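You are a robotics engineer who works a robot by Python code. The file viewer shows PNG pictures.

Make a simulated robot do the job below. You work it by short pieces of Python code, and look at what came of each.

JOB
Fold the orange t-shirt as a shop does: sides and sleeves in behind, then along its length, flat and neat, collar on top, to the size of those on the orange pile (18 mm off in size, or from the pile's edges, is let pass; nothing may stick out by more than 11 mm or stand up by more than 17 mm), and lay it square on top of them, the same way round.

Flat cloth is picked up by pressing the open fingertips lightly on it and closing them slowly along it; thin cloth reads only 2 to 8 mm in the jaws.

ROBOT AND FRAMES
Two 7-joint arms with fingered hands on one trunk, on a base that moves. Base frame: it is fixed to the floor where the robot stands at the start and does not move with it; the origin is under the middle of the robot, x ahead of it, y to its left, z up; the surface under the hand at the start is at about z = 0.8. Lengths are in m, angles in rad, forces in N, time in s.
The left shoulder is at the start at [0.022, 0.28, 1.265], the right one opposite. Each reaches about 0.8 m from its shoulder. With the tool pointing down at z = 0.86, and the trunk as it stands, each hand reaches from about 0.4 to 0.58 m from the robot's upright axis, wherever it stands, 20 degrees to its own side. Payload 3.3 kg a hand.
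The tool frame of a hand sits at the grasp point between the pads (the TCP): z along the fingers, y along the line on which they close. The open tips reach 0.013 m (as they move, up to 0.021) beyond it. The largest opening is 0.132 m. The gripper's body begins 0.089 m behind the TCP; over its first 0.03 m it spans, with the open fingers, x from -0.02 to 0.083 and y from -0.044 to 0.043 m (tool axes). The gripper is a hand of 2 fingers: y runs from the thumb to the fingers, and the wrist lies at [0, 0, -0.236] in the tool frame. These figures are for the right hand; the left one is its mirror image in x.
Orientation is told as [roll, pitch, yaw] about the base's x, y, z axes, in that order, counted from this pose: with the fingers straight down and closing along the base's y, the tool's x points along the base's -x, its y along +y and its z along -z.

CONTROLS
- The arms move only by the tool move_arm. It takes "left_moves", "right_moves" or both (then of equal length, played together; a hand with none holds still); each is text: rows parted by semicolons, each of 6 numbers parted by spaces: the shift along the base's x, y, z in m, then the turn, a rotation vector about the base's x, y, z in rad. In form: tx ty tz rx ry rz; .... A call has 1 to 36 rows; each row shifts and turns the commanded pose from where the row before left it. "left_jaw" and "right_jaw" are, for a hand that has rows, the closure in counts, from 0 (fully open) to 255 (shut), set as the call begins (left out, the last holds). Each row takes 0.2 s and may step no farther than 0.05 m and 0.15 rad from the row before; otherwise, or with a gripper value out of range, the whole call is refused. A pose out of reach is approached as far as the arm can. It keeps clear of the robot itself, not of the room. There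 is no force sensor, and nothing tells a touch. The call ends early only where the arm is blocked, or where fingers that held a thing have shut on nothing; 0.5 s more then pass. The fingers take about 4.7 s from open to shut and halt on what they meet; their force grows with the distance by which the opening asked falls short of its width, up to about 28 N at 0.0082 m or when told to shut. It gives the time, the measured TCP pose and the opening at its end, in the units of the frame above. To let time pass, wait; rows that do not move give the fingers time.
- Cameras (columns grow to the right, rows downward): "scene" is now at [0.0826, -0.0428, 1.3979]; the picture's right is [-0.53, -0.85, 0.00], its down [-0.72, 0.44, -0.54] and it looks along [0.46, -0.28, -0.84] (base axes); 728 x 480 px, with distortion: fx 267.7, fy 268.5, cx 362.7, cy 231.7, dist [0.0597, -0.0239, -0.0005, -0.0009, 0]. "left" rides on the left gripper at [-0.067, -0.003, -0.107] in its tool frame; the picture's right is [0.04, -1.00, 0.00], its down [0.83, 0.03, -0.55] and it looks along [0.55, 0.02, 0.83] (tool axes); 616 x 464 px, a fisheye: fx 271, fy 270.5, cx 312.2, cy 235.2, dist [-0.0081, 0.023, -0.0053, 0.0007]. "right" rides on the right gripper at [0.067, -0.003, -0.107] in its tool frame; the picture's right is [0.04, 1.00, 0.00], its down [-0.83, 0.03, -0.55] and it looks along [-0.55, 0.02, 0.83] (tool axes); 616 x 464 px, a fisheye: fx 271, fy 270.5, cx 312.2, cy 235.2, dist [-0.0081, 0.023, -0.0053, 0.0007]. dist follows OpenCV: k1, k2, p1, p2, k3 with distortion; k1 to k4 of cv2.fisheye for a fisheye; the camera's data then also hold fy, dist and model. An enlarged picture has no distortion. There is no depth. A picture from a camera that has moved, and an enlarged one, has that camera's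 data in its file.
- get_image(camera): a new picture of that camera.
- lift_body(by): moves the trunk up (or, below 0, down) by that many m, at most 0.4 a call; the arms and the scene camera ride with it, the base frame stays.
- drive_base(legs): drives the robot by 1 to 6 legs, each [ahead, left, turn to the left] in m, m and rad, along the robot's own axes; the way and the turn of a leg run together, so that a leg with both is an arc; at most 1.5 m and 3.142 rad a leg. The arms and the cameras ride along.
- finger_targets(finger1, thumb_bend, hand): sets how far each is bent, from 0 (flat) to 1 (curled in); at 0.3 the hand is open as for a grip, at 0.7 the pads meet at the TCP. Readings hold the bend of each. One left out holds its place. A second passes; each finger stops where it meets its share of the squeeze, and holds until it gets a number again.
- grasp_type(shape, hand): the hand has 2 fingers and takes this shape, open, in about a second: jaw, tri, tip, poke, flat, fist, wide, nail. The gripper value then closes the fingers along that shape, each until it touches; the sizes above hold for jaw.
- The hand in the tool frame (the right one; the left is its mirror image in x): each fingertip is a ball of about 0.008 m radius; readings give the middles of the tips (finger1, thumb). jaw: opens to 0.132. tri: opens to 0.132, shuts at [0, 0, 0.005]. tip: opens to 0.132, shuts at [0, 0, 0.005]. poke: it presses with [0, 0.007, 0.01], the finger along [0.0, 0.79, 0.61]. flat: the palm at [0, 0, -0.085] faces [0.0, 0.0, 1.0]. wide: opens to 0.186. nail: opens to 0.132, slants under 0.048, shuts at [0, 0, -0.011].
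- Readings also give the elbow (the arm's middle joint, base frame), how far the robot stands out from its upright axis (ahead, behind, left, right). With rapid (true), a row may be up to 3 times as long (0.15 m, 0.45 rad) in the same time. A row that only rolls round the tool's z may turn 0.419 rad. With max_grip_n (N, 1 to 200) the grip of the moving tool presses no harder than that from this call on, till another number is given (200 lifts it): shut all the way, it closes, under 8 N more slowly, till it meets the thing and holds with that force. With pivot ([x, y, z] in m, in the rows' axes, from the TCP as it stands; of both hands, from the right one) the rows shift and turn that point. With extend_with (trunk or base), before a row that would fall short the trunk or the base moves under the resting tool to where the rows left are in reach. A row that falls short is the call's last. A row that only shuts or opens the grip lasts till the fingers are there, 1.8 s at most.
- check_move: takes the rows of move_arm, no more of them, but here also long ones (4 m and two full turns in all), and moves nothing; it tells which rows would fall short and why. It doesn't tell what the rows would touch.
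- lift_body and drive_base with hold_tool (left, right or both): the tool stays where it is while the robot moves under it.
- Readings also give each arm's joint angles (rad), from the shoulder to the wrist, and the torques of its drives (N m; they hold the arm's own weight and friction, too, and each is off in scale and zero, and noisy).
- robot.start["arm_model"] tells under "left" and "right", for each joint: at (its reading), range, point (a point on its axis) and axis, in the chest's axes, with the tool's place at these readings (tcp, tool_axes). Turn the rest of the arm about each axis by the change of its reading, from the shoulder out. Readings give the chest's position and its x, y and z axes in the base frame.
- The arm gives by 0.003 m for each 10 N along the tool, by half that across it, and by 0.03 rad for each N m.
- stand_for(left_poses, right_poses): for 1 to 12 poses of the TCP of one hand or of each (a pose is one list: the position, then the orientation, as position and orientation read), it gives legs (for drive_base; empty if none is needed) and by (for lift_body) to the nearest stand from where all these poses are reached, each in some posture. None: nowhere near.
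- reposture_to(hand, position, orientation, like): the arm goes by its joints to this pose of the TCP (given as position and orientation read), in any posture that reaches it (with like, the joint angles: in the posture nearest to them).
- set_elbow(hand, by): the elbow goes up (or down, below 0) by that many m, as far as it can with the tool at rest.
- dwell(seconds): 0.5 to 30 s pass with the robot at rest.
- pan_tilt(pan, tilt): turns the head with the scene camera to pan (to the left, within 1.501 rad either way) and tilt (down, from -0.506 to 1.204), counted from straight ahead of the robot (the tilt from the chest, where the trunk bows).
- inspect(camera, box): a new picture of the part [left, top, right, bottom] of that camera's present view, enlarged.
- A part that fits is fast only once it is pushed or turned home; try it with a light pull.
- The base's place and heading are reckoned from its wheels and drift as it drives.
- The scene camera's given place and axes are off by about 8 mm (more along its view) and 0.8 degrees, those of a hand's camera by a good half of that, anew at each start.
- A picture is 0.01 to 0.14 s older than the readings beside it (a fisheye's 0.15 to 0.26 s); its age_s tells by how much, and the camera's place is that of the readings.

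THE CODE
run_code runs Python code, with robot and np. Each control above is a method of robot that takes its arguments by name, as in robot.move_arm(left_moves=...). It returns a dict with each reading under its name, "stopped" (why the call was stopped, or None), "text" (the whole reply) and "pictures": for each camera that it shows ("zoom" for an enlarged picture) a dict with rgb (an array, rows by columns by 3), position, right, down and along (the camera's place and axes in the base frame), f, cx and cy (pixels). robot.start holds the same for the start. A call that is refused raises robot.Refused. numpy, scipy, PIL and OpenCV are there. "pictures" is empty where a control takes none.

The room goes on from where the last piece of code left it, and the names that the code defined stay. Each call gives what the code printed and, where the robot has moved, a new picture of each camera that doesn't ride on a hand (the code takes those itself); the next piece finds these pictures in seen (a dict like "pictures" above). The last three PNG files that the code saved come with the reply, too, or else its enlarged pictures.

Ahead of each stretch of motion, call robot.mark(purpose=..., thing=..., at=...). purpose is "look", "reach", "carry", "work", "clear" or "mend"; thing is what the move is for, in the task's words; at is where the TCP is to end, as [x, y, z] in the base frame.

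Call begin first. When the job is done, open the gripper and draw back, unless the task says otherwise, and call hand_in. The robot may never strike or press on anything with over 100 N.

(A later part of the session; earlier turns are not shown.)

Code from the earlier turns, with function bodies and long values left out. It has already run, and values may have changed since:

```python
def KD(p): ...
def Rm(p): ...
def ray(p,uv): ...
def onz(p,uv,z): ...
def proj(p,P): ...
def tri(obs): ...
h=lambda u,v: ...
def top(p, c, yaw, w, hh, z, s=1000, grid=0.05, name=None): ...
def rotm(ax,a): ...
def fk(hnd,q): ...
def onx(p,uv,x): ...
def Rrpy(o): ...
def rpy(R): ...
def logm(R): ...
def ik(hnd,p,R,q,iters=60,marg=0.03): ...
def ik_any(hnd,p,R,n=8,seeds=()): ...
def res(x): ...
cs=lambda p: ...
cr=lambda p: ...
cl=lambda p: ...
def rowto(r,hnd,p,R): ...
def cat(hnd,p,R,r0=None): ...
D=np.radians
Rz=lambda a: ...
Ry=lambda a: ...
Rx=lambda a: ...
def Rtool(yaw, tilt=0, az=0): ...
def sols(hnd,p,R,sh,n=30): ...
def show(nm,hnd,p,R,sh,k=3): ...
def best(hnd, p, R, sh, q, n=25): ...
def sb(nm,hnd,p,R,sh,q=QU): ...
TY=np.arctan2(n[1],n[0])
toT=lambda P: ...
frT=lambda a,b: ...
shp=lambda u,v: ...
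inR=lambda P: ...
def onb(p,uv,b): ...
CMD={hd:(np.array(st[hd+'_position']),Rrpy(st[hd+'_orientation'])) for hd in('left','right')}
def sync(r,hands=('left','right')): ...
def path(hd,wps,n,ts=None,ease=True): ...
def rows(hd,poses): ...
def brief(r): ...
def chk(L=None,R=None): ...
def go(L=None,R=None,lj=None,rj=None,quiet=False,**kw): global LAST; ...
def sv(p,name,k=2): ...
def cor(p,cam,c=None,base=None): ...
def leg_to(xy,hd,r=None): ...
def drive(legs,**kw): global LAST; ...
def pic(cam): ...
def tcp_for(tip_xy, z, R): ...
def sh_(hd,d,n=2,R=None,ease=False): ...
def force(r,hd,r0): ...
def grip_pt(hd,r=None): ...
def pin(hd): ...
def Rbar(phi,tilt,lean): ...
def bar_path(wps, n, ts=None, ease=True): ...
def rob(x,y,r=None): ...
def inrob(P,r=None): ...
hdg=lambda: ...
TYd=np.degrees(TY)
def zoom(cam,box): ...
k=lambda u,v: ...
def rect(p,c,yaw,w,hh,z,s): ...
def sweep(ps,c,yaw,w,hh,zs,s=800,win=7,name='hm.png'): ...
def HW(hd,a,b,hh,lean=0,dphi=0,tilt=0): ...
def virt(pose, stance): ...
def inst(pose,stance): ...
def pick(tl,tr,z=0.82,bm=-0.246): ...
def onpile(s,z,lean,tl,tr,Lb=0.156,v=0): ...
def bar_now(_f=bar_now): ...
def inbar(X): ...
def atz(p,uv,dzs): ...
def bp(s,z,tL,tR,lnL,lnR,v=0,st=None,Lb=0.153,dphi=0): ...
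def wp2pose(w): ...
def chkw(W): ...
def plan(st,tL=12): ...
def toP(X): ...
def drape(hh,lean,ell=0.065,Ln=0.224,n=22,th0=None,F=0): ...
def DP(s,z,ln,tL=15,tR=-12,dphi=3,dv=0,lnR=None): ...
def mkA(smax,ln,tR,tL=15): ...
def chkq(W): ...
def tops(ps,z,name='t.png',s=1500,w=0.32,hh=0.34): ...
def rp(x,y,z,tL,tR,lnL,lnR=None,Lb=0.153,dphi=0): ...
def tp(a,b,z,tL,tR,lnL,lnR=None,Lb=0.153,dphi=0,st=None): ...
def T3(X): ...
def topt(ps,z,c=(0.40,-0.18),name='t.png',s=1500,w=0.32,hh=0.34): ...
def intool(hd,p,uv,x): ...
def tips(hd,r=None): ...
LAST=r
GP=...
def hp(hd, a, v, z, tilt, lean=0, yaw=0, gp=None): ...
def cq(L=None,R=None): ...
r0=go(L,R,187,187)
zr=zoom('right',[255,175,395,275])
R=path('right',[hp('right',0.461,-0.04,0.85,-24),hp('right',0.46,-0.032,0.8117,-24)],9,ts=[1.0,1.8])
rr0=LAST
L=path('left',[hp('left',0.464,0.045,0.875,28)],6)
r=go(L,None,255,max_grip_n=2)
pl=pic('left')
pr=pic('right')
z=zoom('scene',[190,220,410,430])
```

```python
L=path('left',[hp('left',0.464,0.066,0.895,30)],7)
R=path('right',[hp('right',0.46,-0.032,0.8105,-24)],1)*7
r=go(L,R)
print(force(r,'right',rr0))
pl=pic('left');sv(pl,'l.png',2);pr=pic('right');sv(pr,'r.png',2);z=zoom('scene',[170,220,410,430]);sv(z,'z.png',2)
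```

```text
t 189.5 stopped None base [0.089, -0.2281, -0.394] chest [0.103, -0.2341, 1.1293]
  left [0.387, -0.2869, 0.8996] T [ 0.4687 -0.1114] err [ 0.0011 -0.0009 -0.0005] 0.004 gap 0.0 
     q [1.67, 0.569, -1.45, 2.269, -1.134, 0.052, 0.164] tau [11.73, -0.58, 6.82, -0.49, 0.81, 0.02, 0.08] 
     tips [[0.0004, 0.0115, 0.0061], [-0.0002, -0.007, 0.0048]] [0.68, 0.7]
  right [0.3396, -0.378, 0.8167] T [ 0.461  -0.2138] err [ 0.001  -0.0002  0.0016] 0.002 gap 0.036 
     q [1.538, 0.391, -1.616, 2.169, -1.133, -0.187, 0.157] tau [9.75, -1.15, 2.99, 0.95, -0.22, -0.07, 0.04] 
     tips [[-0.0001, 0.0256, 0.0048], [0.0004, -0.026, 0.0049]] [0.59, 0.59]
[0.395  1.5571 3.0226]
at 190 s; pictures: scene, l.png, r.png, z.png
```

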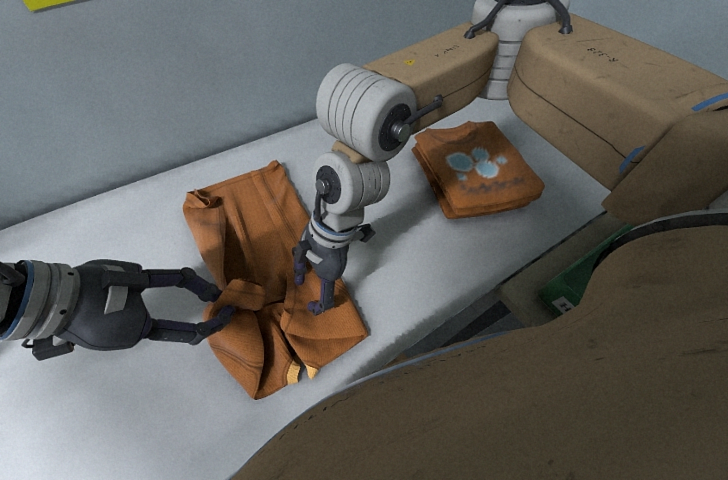

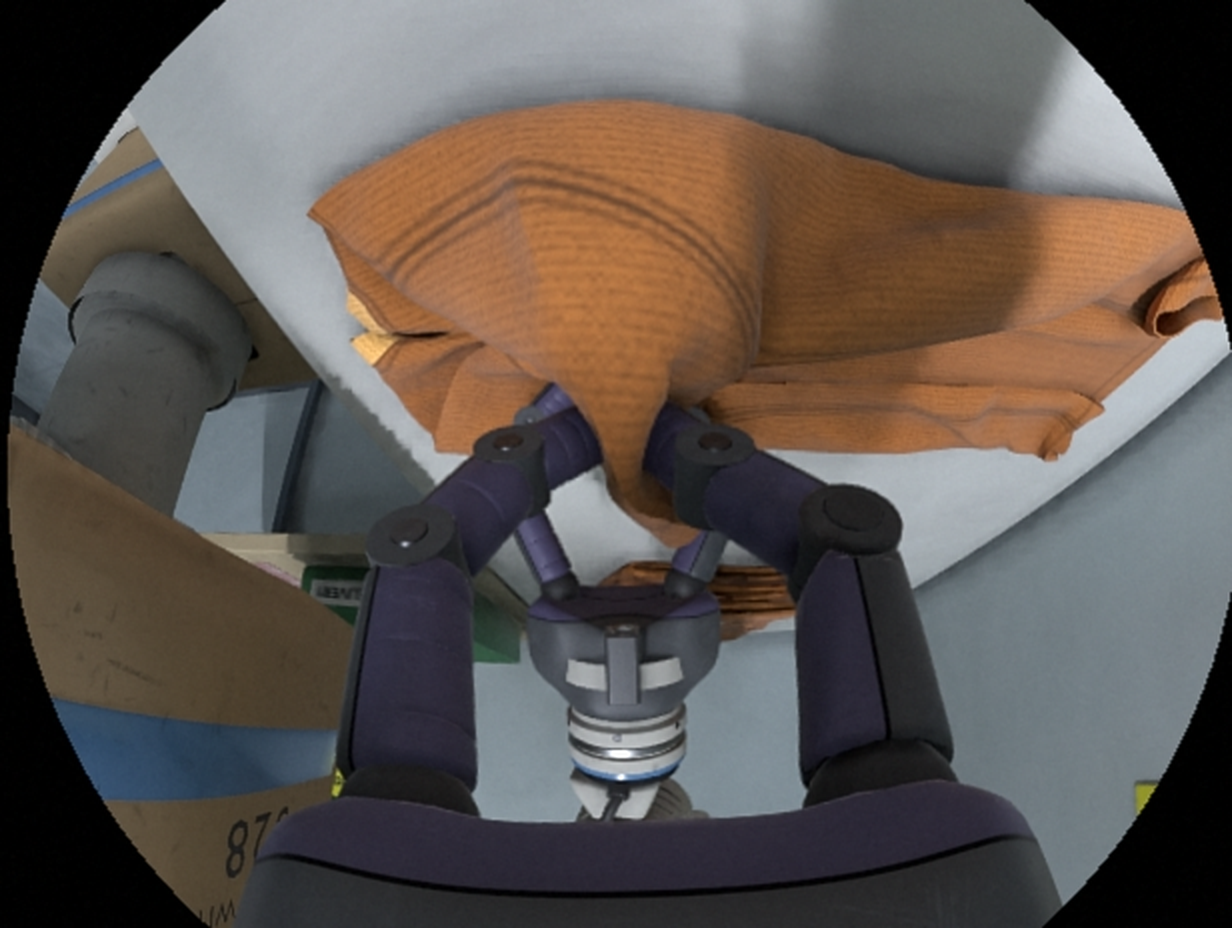

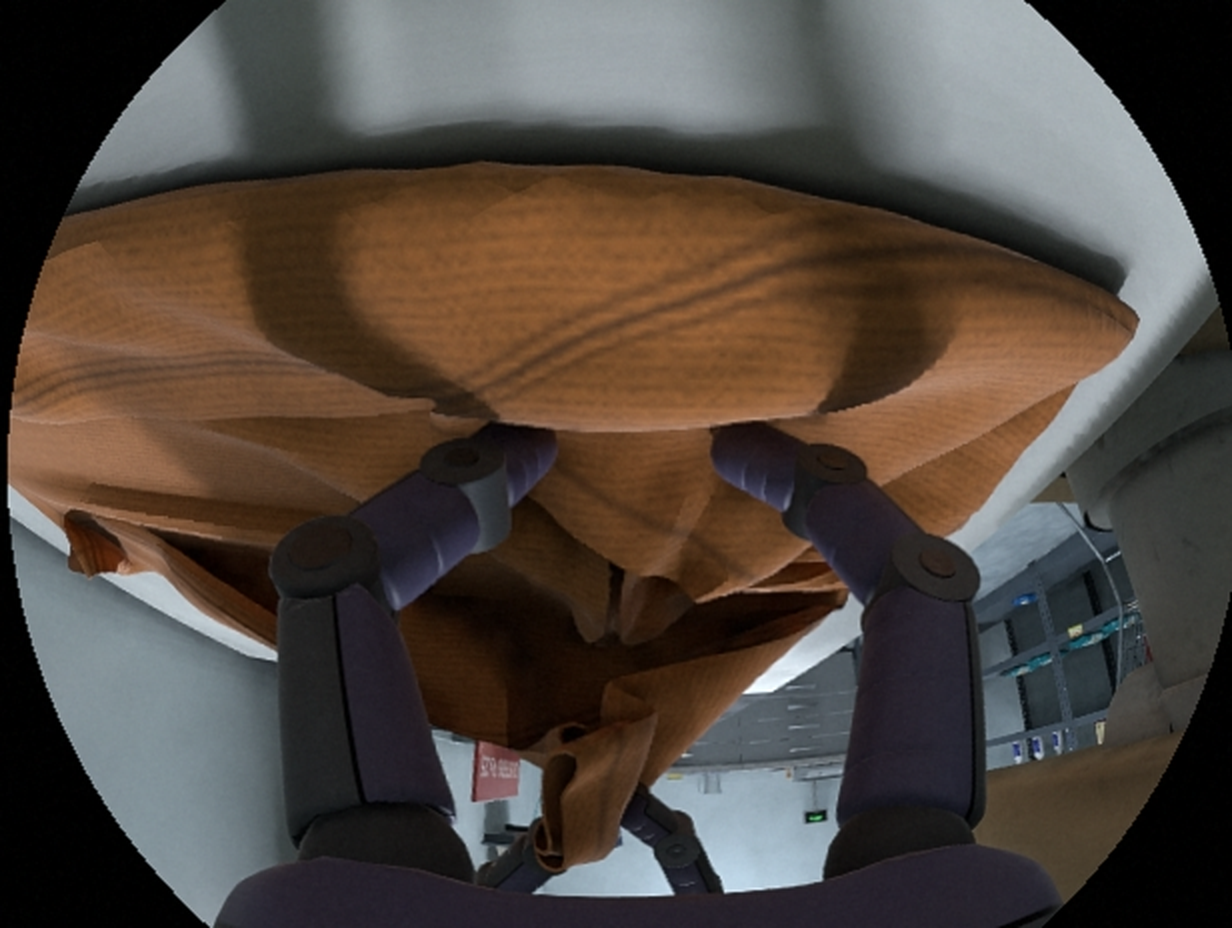

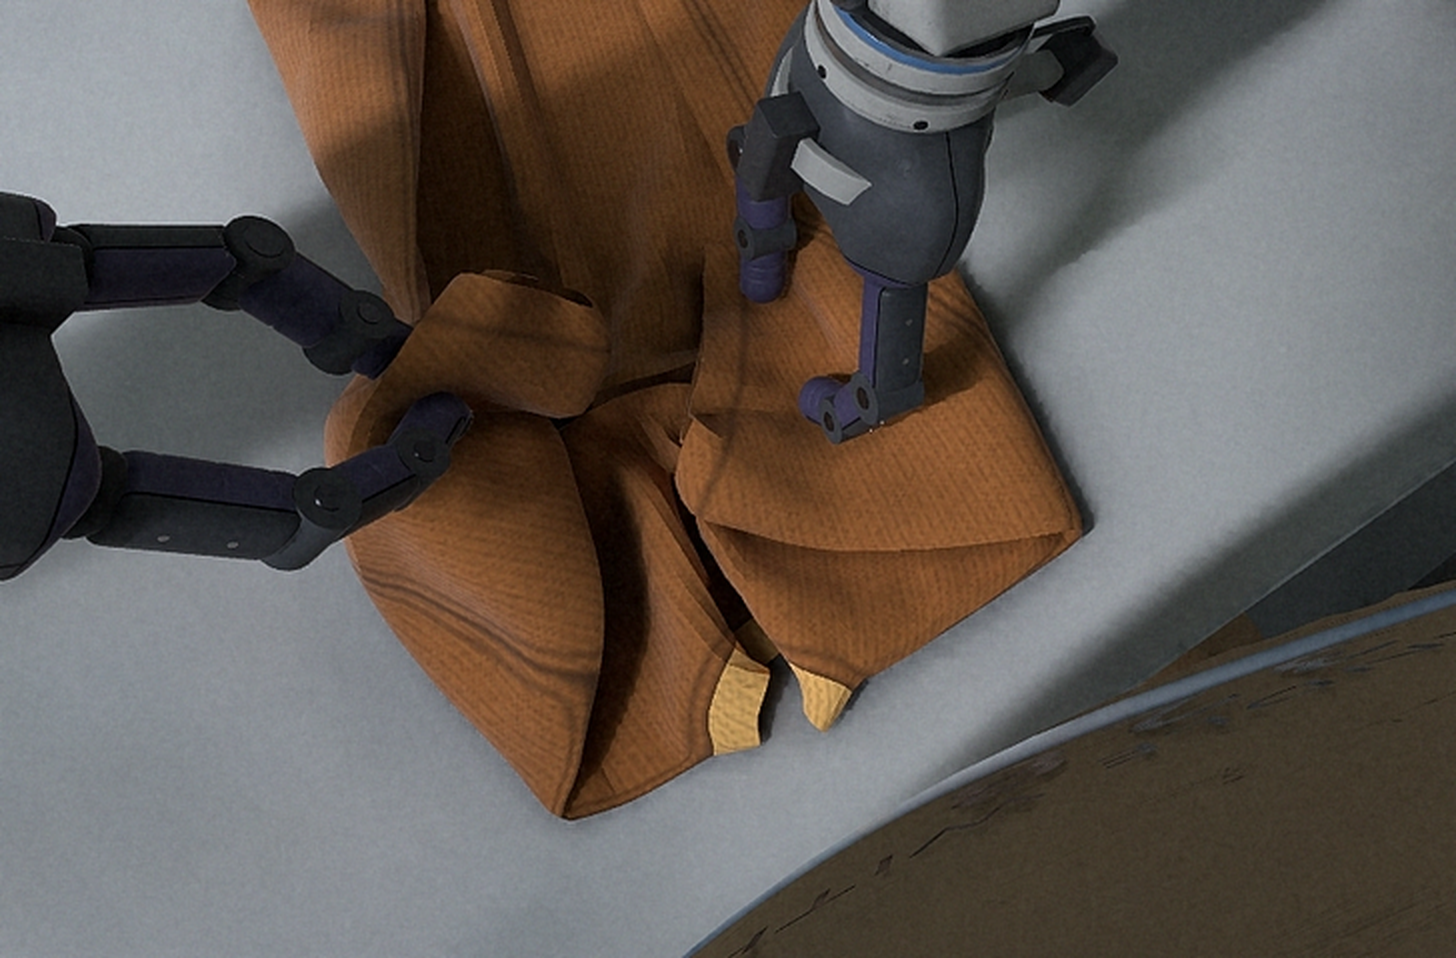

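```python
robot.mark(purpose='mend',thing='orange t-shirt: pull the wrinkled back flat',at=[*map(float,frT(0.46,0.025)),0.865])
L=path('left',[hp('left',0.466,0.12,0.90,32),hp('left',0.468,0.175,0.882,34),hp('left',0.468,0.212,0.855,36)],12,ts=[1,2,3])
R=path('right',[hp('right',0.46,-0.032,0.8105,-24),hp('right',0.448,-0.056,0.8108,-24)],12,ts=[1,3])
if chk(L,R):
    r=go(L,R)
    pl=pic('left');sv(pl,'l.png',2);z=zoom('scene',[150,200,410,440]);sv(z,'z.png',2);top(z,frT(0.50,-0.15),TY,0.42,0.42,0.808,s=2000,grid=0.05,name='t.png')
```

```text
every row is in reach
left fingertips at the last pose, as now bent (base frame): [[0.437, -0.152, 0.855], [0.454, -0.159, 0.856]]
right fingertips at the last pose, as now bent (base frame): [[0.295, -0.384, 0.81], [0.343, -0.404, 0.81]]
t 193.2 stopped None base [0.089, -0.2281, -0.394] chest [0.1031, -0.233, 1.1293]
  left [0.449, -0.1539, 0.8598] T [0.4733 0.0353] err [ 0.0017 -0.0011  0.    ] 0.004 gap 0.0 
     q [1.463, 1.182, -1.454, 2.25, -1.03, 0.239, -0.466] tau [9.74, 0.87, 6.35, 0.42, 0.76, 0.23, 0.05] 
     tips [[0.0004, 0.0124, 0.0065], [-0.0005, -0.006, 0.0055]] [0.67, 0.7]
  right [0.3205, -0.3943, 0.8168] T [ 0.4498 -0.2363] err [0.0024 0.0009 0.0014] 0.003 gap 0.0356 
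     q [1.532, 0.476, -1.616, 2.264, -1.134, -0.201, 0.164] tau [9.49, -0.84, 2.45, 1.24, -0.7, 0.22, 0.1] 
     tips [[-0.0001, 0.0256, 0.0048], [0.0004, -0.026, 0.0049]] [0.59, 0.6]
at 194 s; pictures: scene, l.png, z.png, t.png
```

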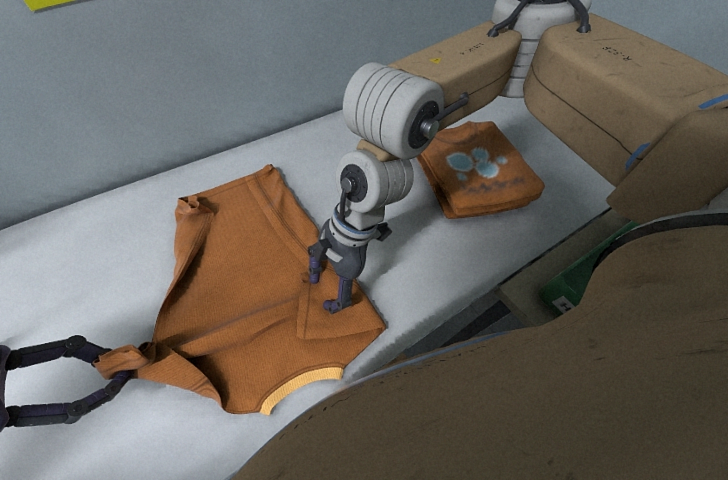

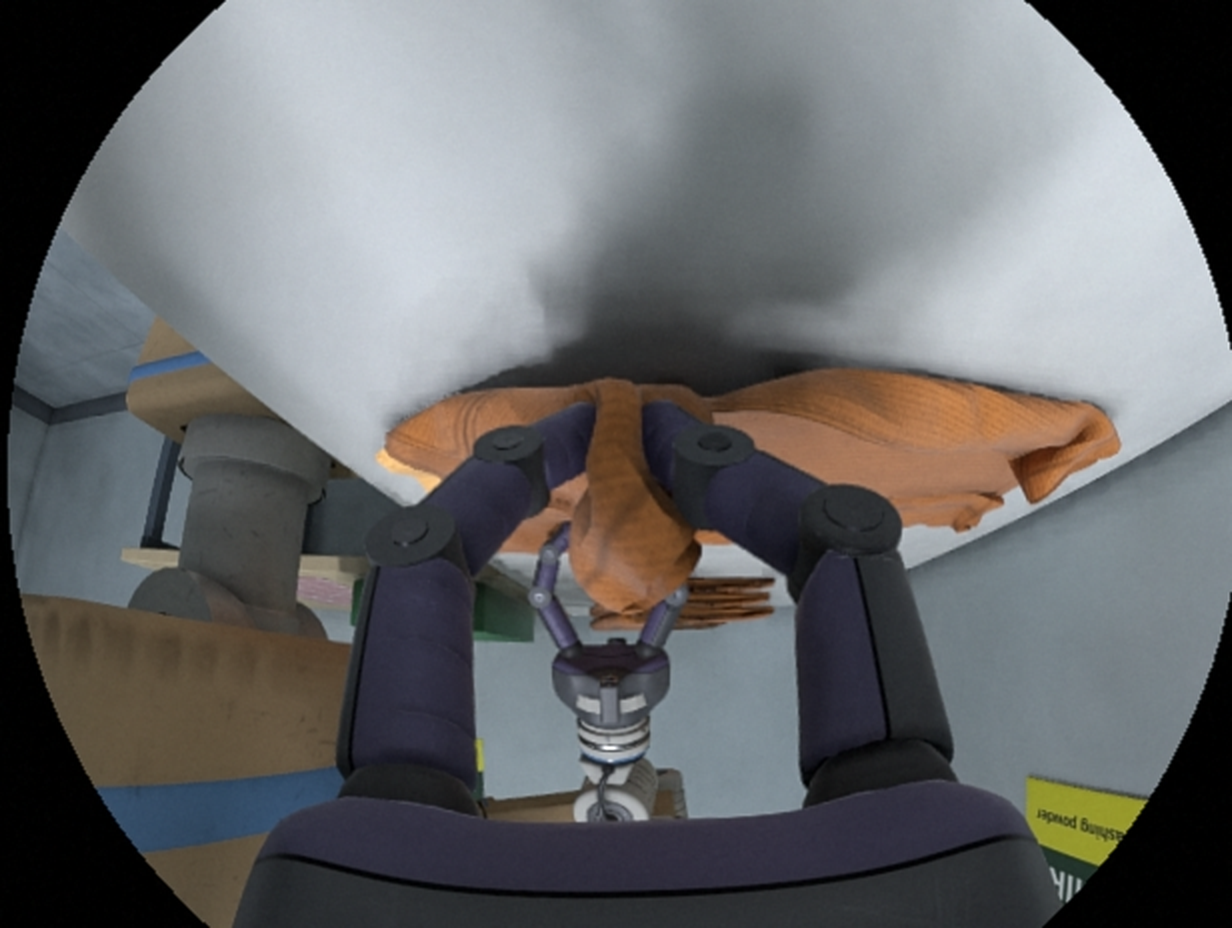

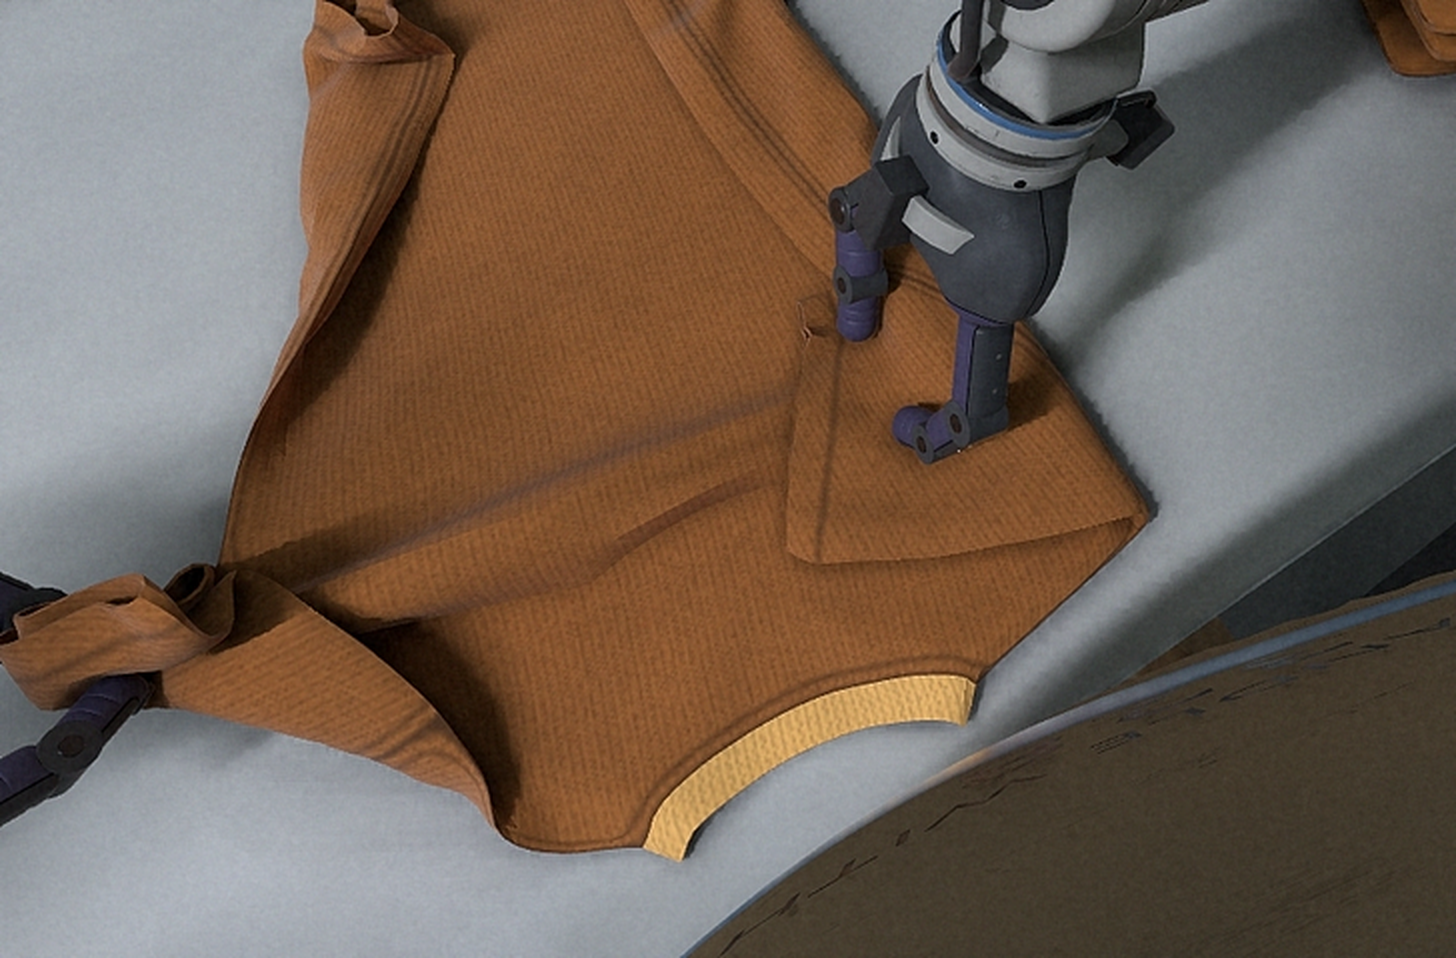

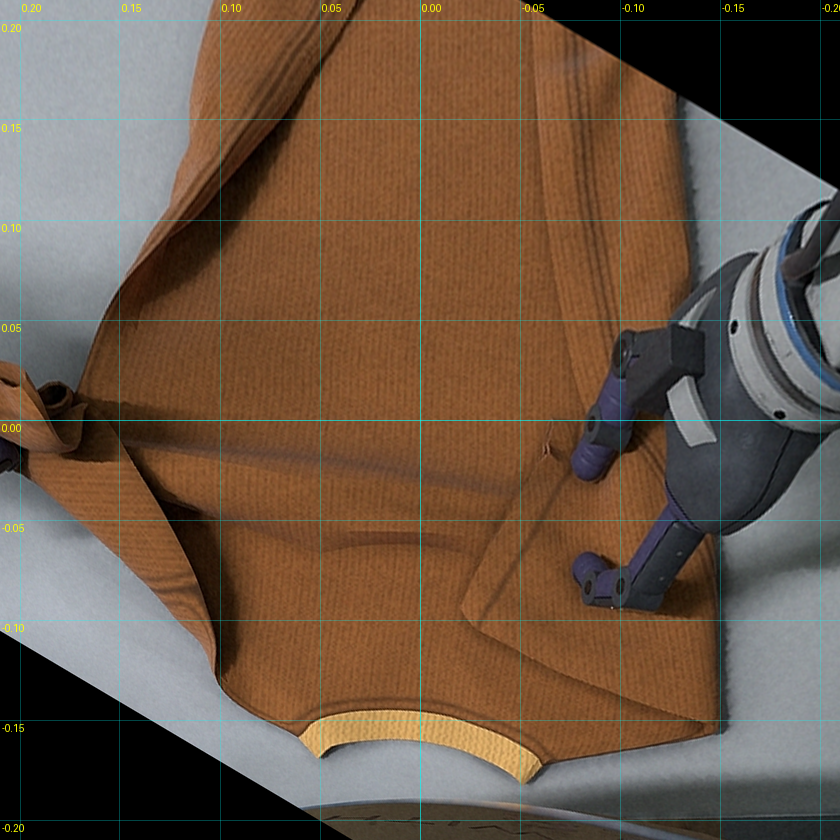

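```python
z=zoom('scene',[140,150,430,450]);top(z,frT(0.55,-0.18),TY,0.42,0.54,0.808,s=2000,grid=0.05,name='t.png')
def hq(hd,a,v,z,pitch,yaw=90,roll=0,gp=None):
    # closing line across the strip (yaw +-90); pitch>0 points the fingers away from the robot, roll>0 to the robot's right
    R=Rz(TY)@Rx(-D(roll))@Ry(-D(pitch))@Rz(-TY)@Rbar(TYd-90+yaw,0,0);g=GP[hd] if gp is None else gp
    return (np.r_[frT(a,v-0.18),z]-R@g,R)
print(rotm([0,0,1],-TY)@hq('right',0.43,0,0.82,20,90,10)[1])
for yw in(90,-90):
  for p_ in(-25,-10,10):
    R=[hq('right',0.44,-0.06,0.85,p_/2,yw/2,-12),hq('right',0.432,-0.056,0.83,p_,yw),hq('right',0.432,-0.056,0.812,p_,yw),hq('right',0.432,-0.082,0.812,p_,yw),hq('right',0.45,0.03,0.835,p_,yw-8)]
    print(yw,p_,cq(None,R))
```

```text
[[ 0.9397 -0.      0.342 ]
 [ 0.0594 -0.9848 -0.1632]
 [ 0.3368  0.1736 -0.9254]]
90 -25 right hand would fall short: row 5 (row 5: the arm would meet the robot's body; short by 0.01 m and 0.017 rad; the last pose is in reach with the trunk moved by -0.15 m; 
90 -10 every row is in reach
90 10 right hand would fall short: row 5 (row 5: the arm would meet the robot's body; short by 0.019 m and 0.017 rad; no clear posture reaches the last pose from here; it does 
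-90 -25 right hand would fall short: row 5 (row 5: the arm would meet the robot's body; short by 0.01 m and 0.017 rad; the last pose is in reach with the trunk moved by -0.2 m; w
-90 -10 every row is in reach
-90 10 right hand would fall short: row 5 (row 5: the arm would meet the robot's body; short by 0.019 m and 0.017 rad; the last pose is in reach with the trunk moved by -0.1 m;
at 194 s; pictures: scene, t.png
```

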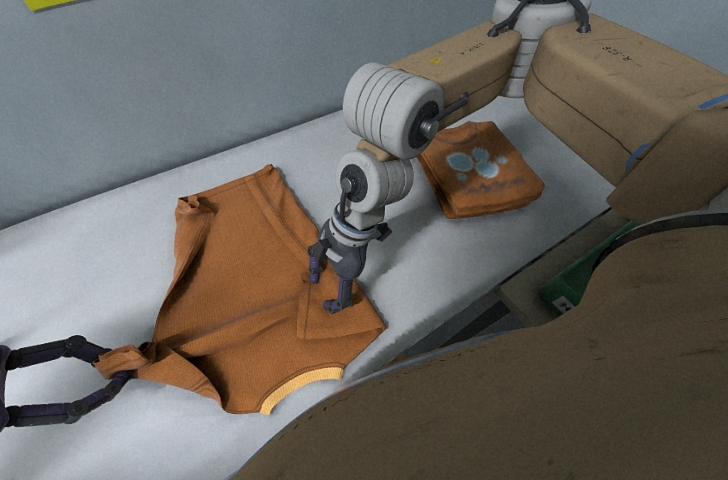

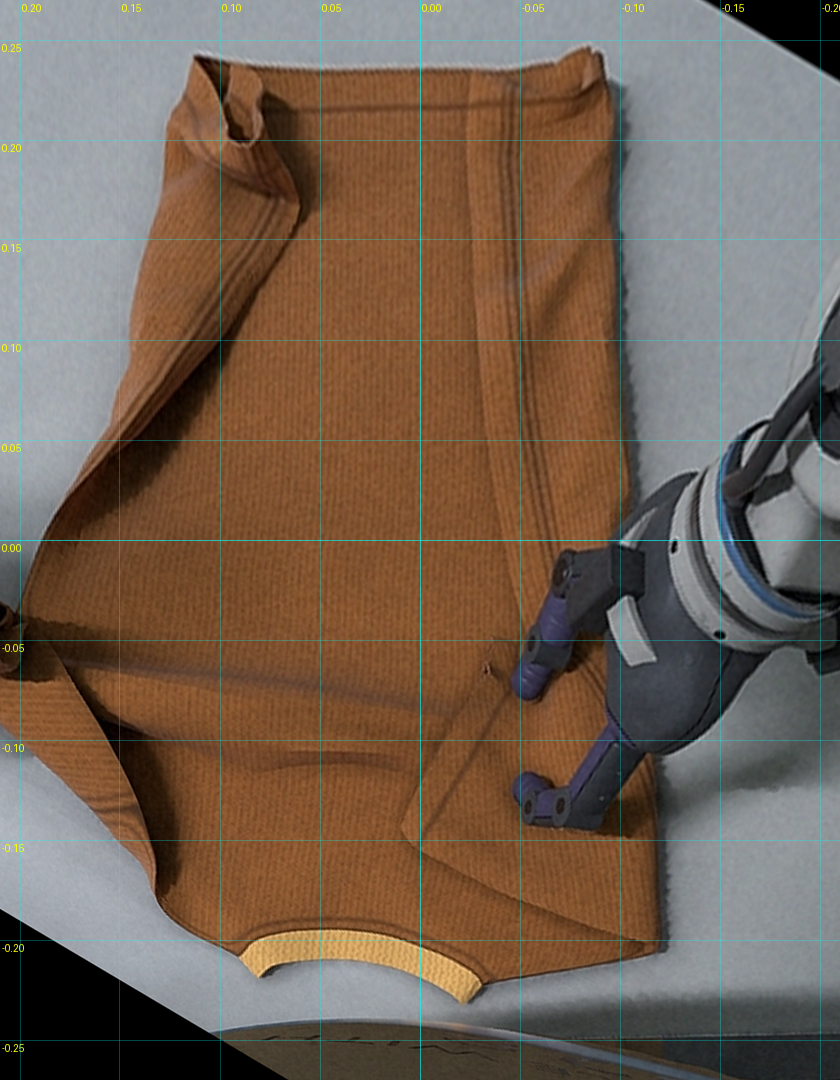

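```python
robot.mark(purpose='reach',thing='right sleeve of the orange t-shirt',at=[*map(float,frT(0.432,-0.234)),0.817])
R=path('right',[hp('right',0.447,-0.058,0.83,-22),hq('right',0.44,-0.057,0.842,-5,45,-12),hq('right',0.432,-0.054,0.832,-10,88),hq('right',0.432,-0.054,0.8128,-10,90)],18,ts=[0.4,1.7,3.0,3.6],ease=False)
if chk(None,R):
    r=go(None,R,None,158);print(tips('right'))
    pr=pic('right');sv(pr,'r.png',2);z=zoom('scene',[150,200,410,440]);sv(z,'z.png',2)
```

```text
every row is in reach
right fingertips at the last pose, as now bent (base frame): [[0.295, -0.41, 0.812], [0.316, -0.362, 0.812]]
t 197.6 stopped None base [0.089, -0.2281, -0.394] chest [0.1037, -0.2326, 1.1271]
  left [0.4491, -0.1537, 0.8598] T [0.4733 0.0355] err [ 0.0018 -0.0009  0.    ] 0.004 gap 0.0 
     q [1.536, 1.185, -1.534, 2.257, -0.998, 0.246, -0.456] tau [9.49, 0.1, 6.83, 0.43, 0.88, 0.25, 0.03] 
     tips [[0.0004, 0.0124, 0.0065], [-0.0005, -0.006, 0.0055]] [0.67, 0.7]
  right [0.3072, -0.3841, 0.8181] T [ 0.4336 -0.2322] err [0.0014 0.0014 0.0004] 0.006 gap 0.0508 
     q [1.826, 0.016, -1.829, 1.911, -1.208, 0.274, -1.236] tau [11.57, -0.38, 4.48, -0.44, 0.2, 0.0, 0.0] 
     tips [[0.0002, 0.0326, 0.0049], [0.0001, -0.0339, 0.0049]] [0.55, 0.54]
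[[0.4329, -0.2648, 0.8132], [0.4328, -0.1983, 0.8133]]
at 198 s; pictures: scene, r.png, z.png
```

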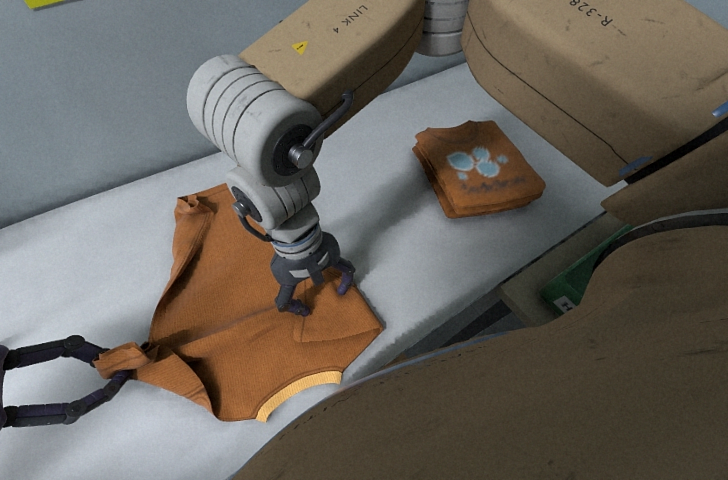

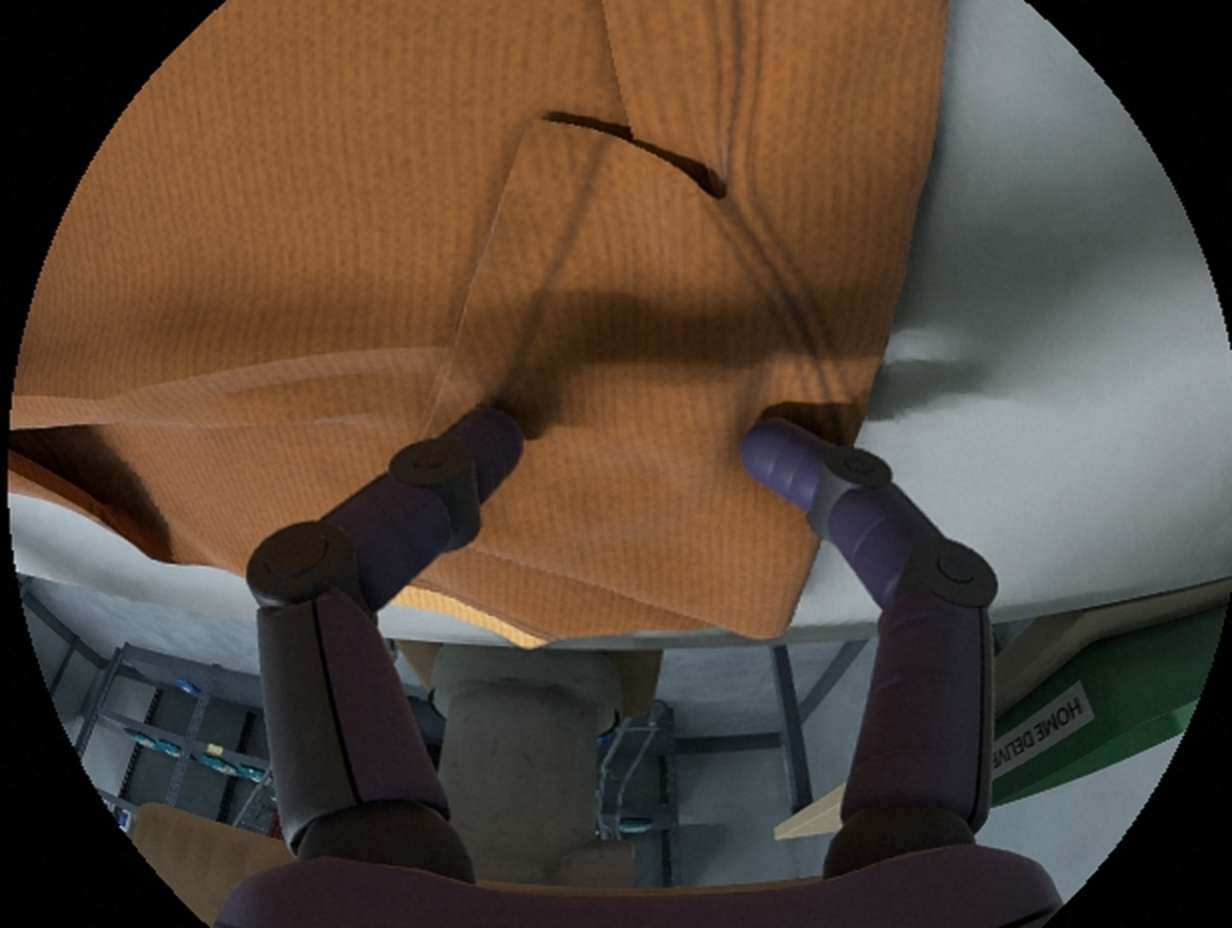

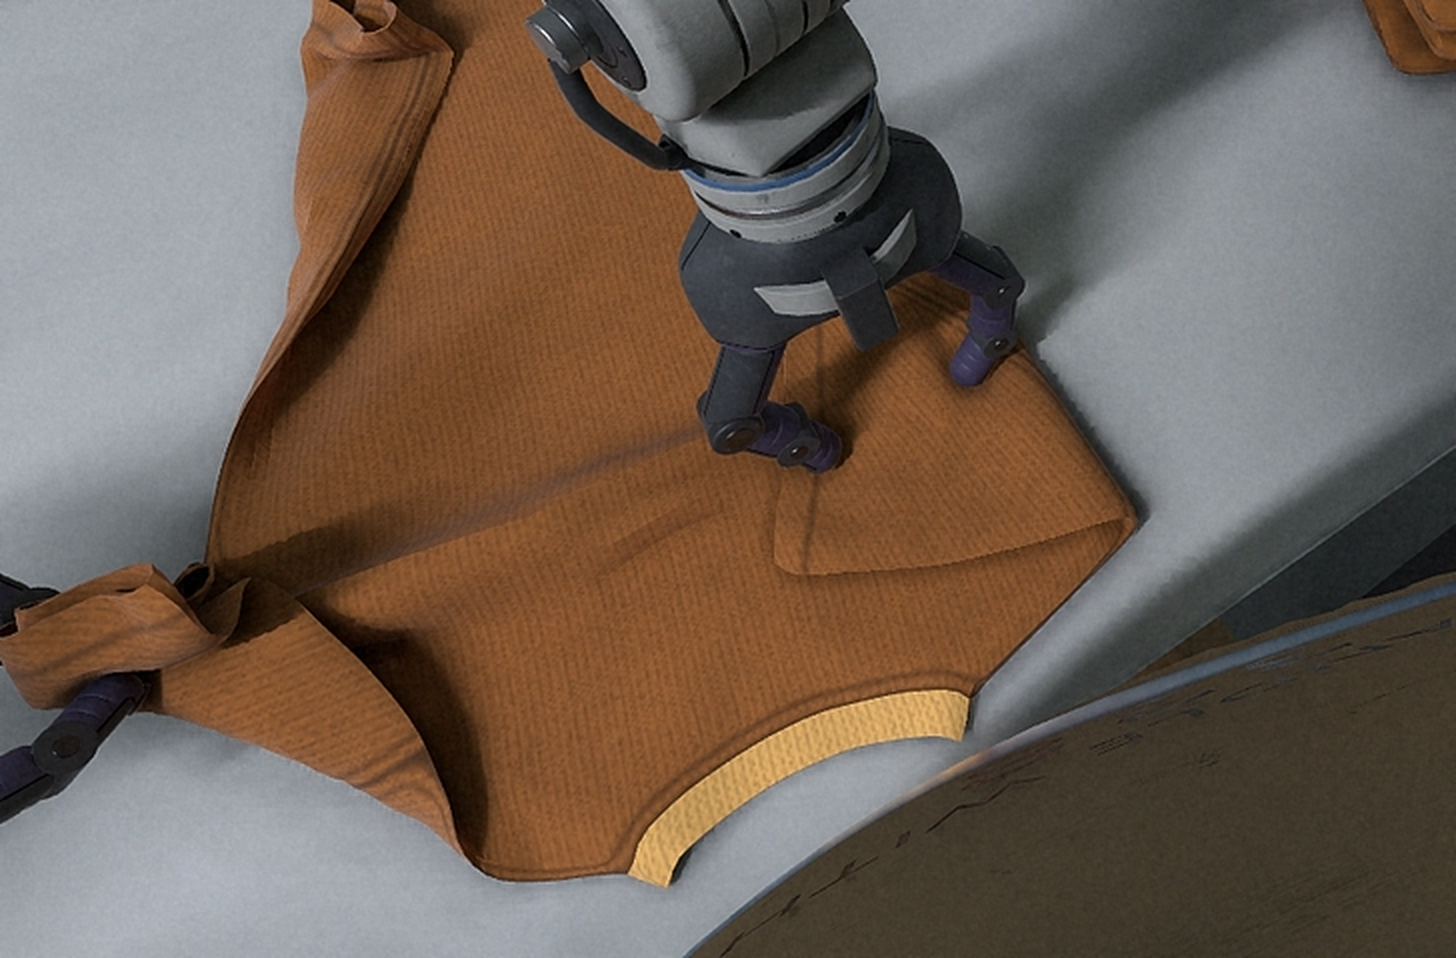

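```python
robot.mark(purpose='work',thing='right sleeve of the orange t-shirt: pinch and fold it in',at=[*map(float,frT(0.45,-0.17)),0.83])
R=path('right',[hq('right',0.432,-0.079,0.8128,-10,90)],9,ease=False);R+=[R[-1]]*2
L=path('left',[hp('left',0.468,0.219,0.855,36)],4);L+=[L[-1]]*7
r=go(L,R,255,255,max_grip_n=8);print(tips('right'))
pr=pic('right');sv(pr,'r.png',2);z=zoom('scene',[150,200,410,440]);sv(z,'z.png',2)
```

```text
t 200.2 stopped None base [0.089, -0.2281, -0.394] chest [0.1035, -0.2326, 1.1271]
  left [0.451, -0.1474, 0.8593] T [0.4726 0.042 ] err [ 0.0009 -0.001  -0.0005] 0.005 gap 0.0 
     q [1.534, 1.204, -1.534, 2.25, -1.004, 0.26, -0.478] tau [9.57, 0.51, 6.72, 0.43, 0.66, 0.25, 0.05] 
     tips [[-0.0004, 0.0115, 0.0068], [-0.0005, -0.006, 0.0055]] [0.68, 0.7]
  right [0.2977, -0.408, 0.8189] T [ 0.4343 -0.2579] err [0.0017 0.0005 0.0012] 0.002 gap 0.0 
     q [1.829, 0.105, -1.838, 1.995, -1.21, 0.255, -1.246] tau [10.6, -0.49, 3.41, -0.48, -0.47, 0.05, 0.01] 
     tips [[0.0001, 0.0076, 0.0061], [0.0001, -0.0103, 0.006]] [0.7, 0.7]
[[0.4333, -0.2655, 0.8129], [0.4333, -0.2476, 0.813]]
at 200 s; pictures: scene, r.png, z.png
```

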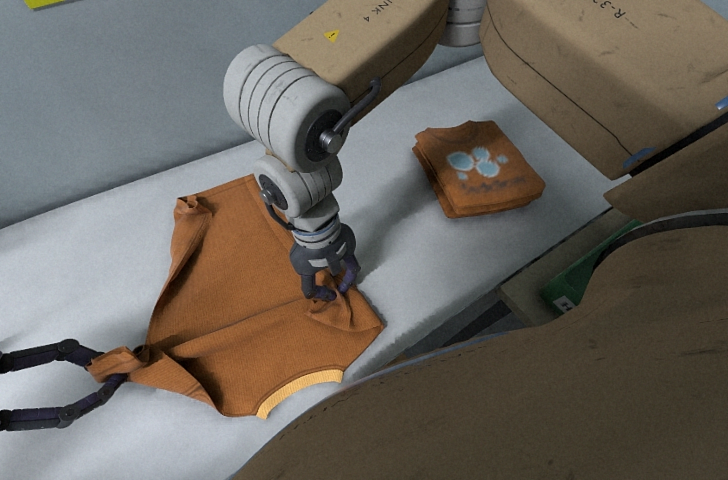

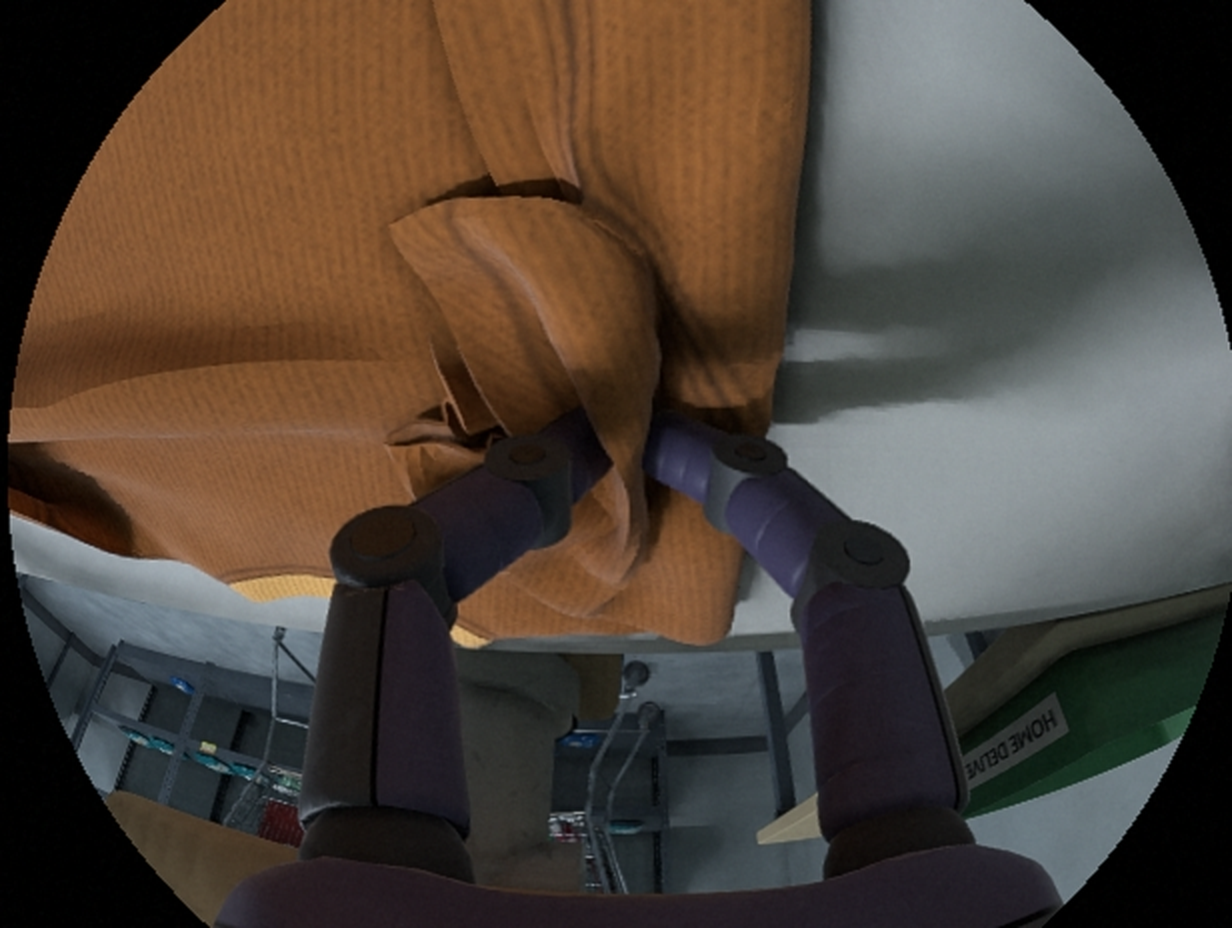

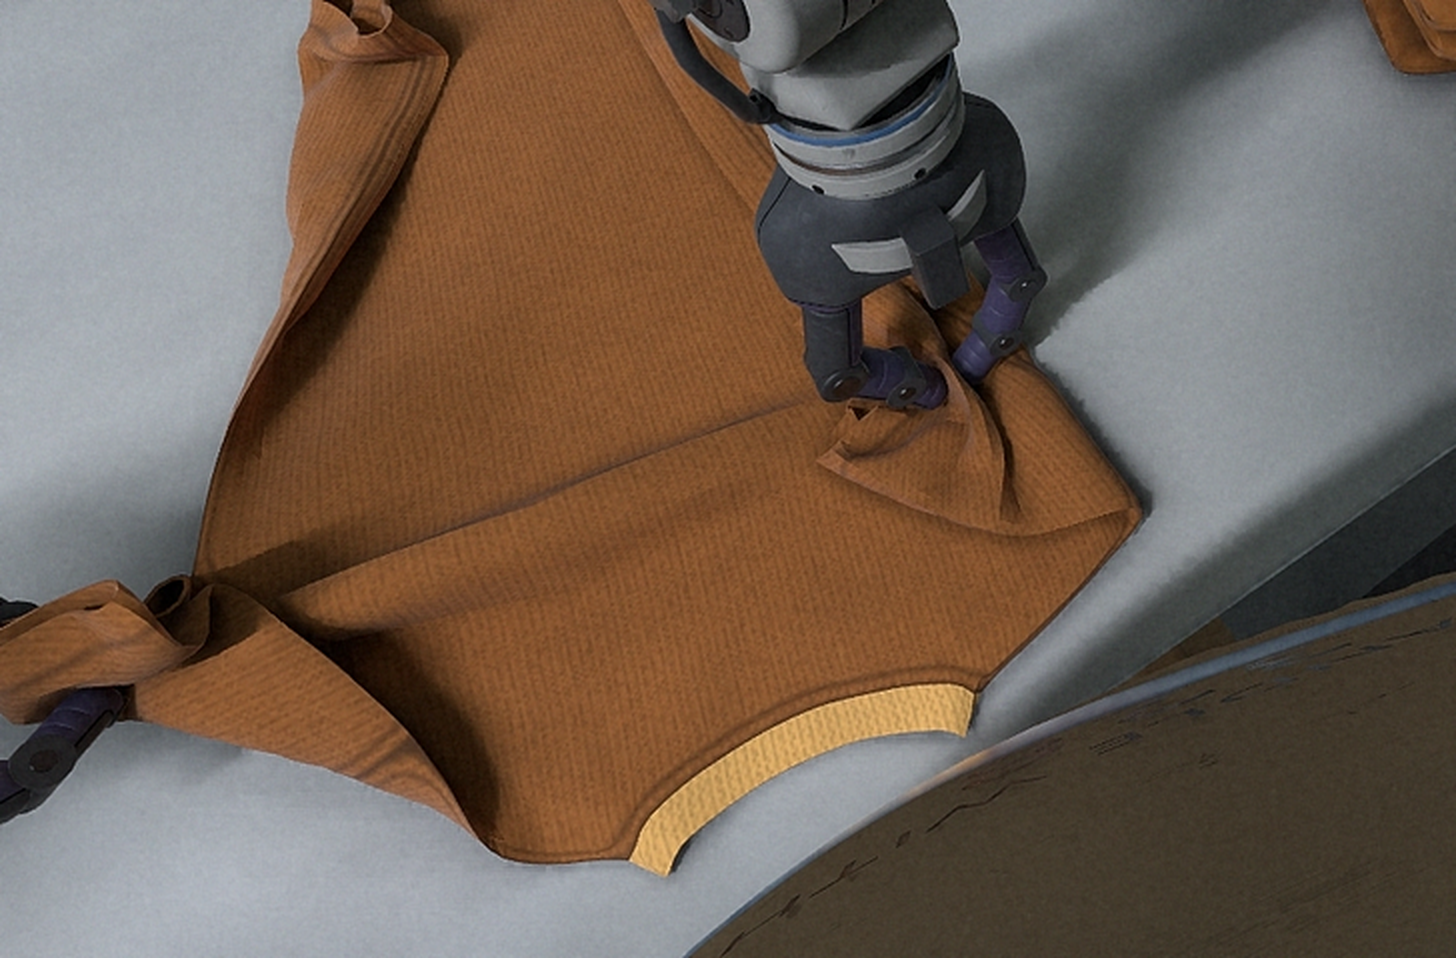

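```python
GP['right']=grip_pt('right')
R=path('right',[hq('right',0.434,-0.068,0.836,-10,90),hq('right',0.437,-0.035,0.856,-10,88,-5)],7,ts=[1,2.4])
L=path('left',[hp('left',0.468,0.205,0.857,36)],7)
r=go(L,R)
pr=pic('right');sv(pr,'r.png',2);pl=pic('left');sv(pl,'l.png',2);z=zoom('scene',[150,200,410,440]);sv(z,'z.png',2)
```

```text
t 202.7 stopped None base [0.089, -0.2281, -0.394] chest [0.1036, -0.2328, 1.1271]
  left [0.4455, -0.1596, 0.8619] T [0.4724 0.0287] err [ 0.001  -0.0003  0.0001] 0.004 gap 0.0 
     q [1.534, 1.168, -1.524, 2.271, -1.0, 0.234, -0.426] tau [9.73, 0.21, 6.61, -0.14, 0.87, 0.32, 0.05] 
     tips [[-0.0004, 0.0115, 0.0068], [-0.0005, -0.006, 0.0055]] [0.68, 0.7]
  right [0.3179, -0.3733, 0.8619] T [ 0.4392 -0.218 ] err [ 0.0007 -0.0016  0.0001] 0.003 gap 0.0 
     q [1.892, 0.086, -1.726, 1.948, -1.208, 0.339, -1.199] tau [11.57, 0.39, 4.82, -0.42, 0.14, 0.09, 0.02] 
     tips [[0.0001, 0.0076, 0.0061], [0.0001, -0.0103, 0.006]] [0.7, 0.7]
at 204 s; pictures: scene, r.png, l.png, z.png
```

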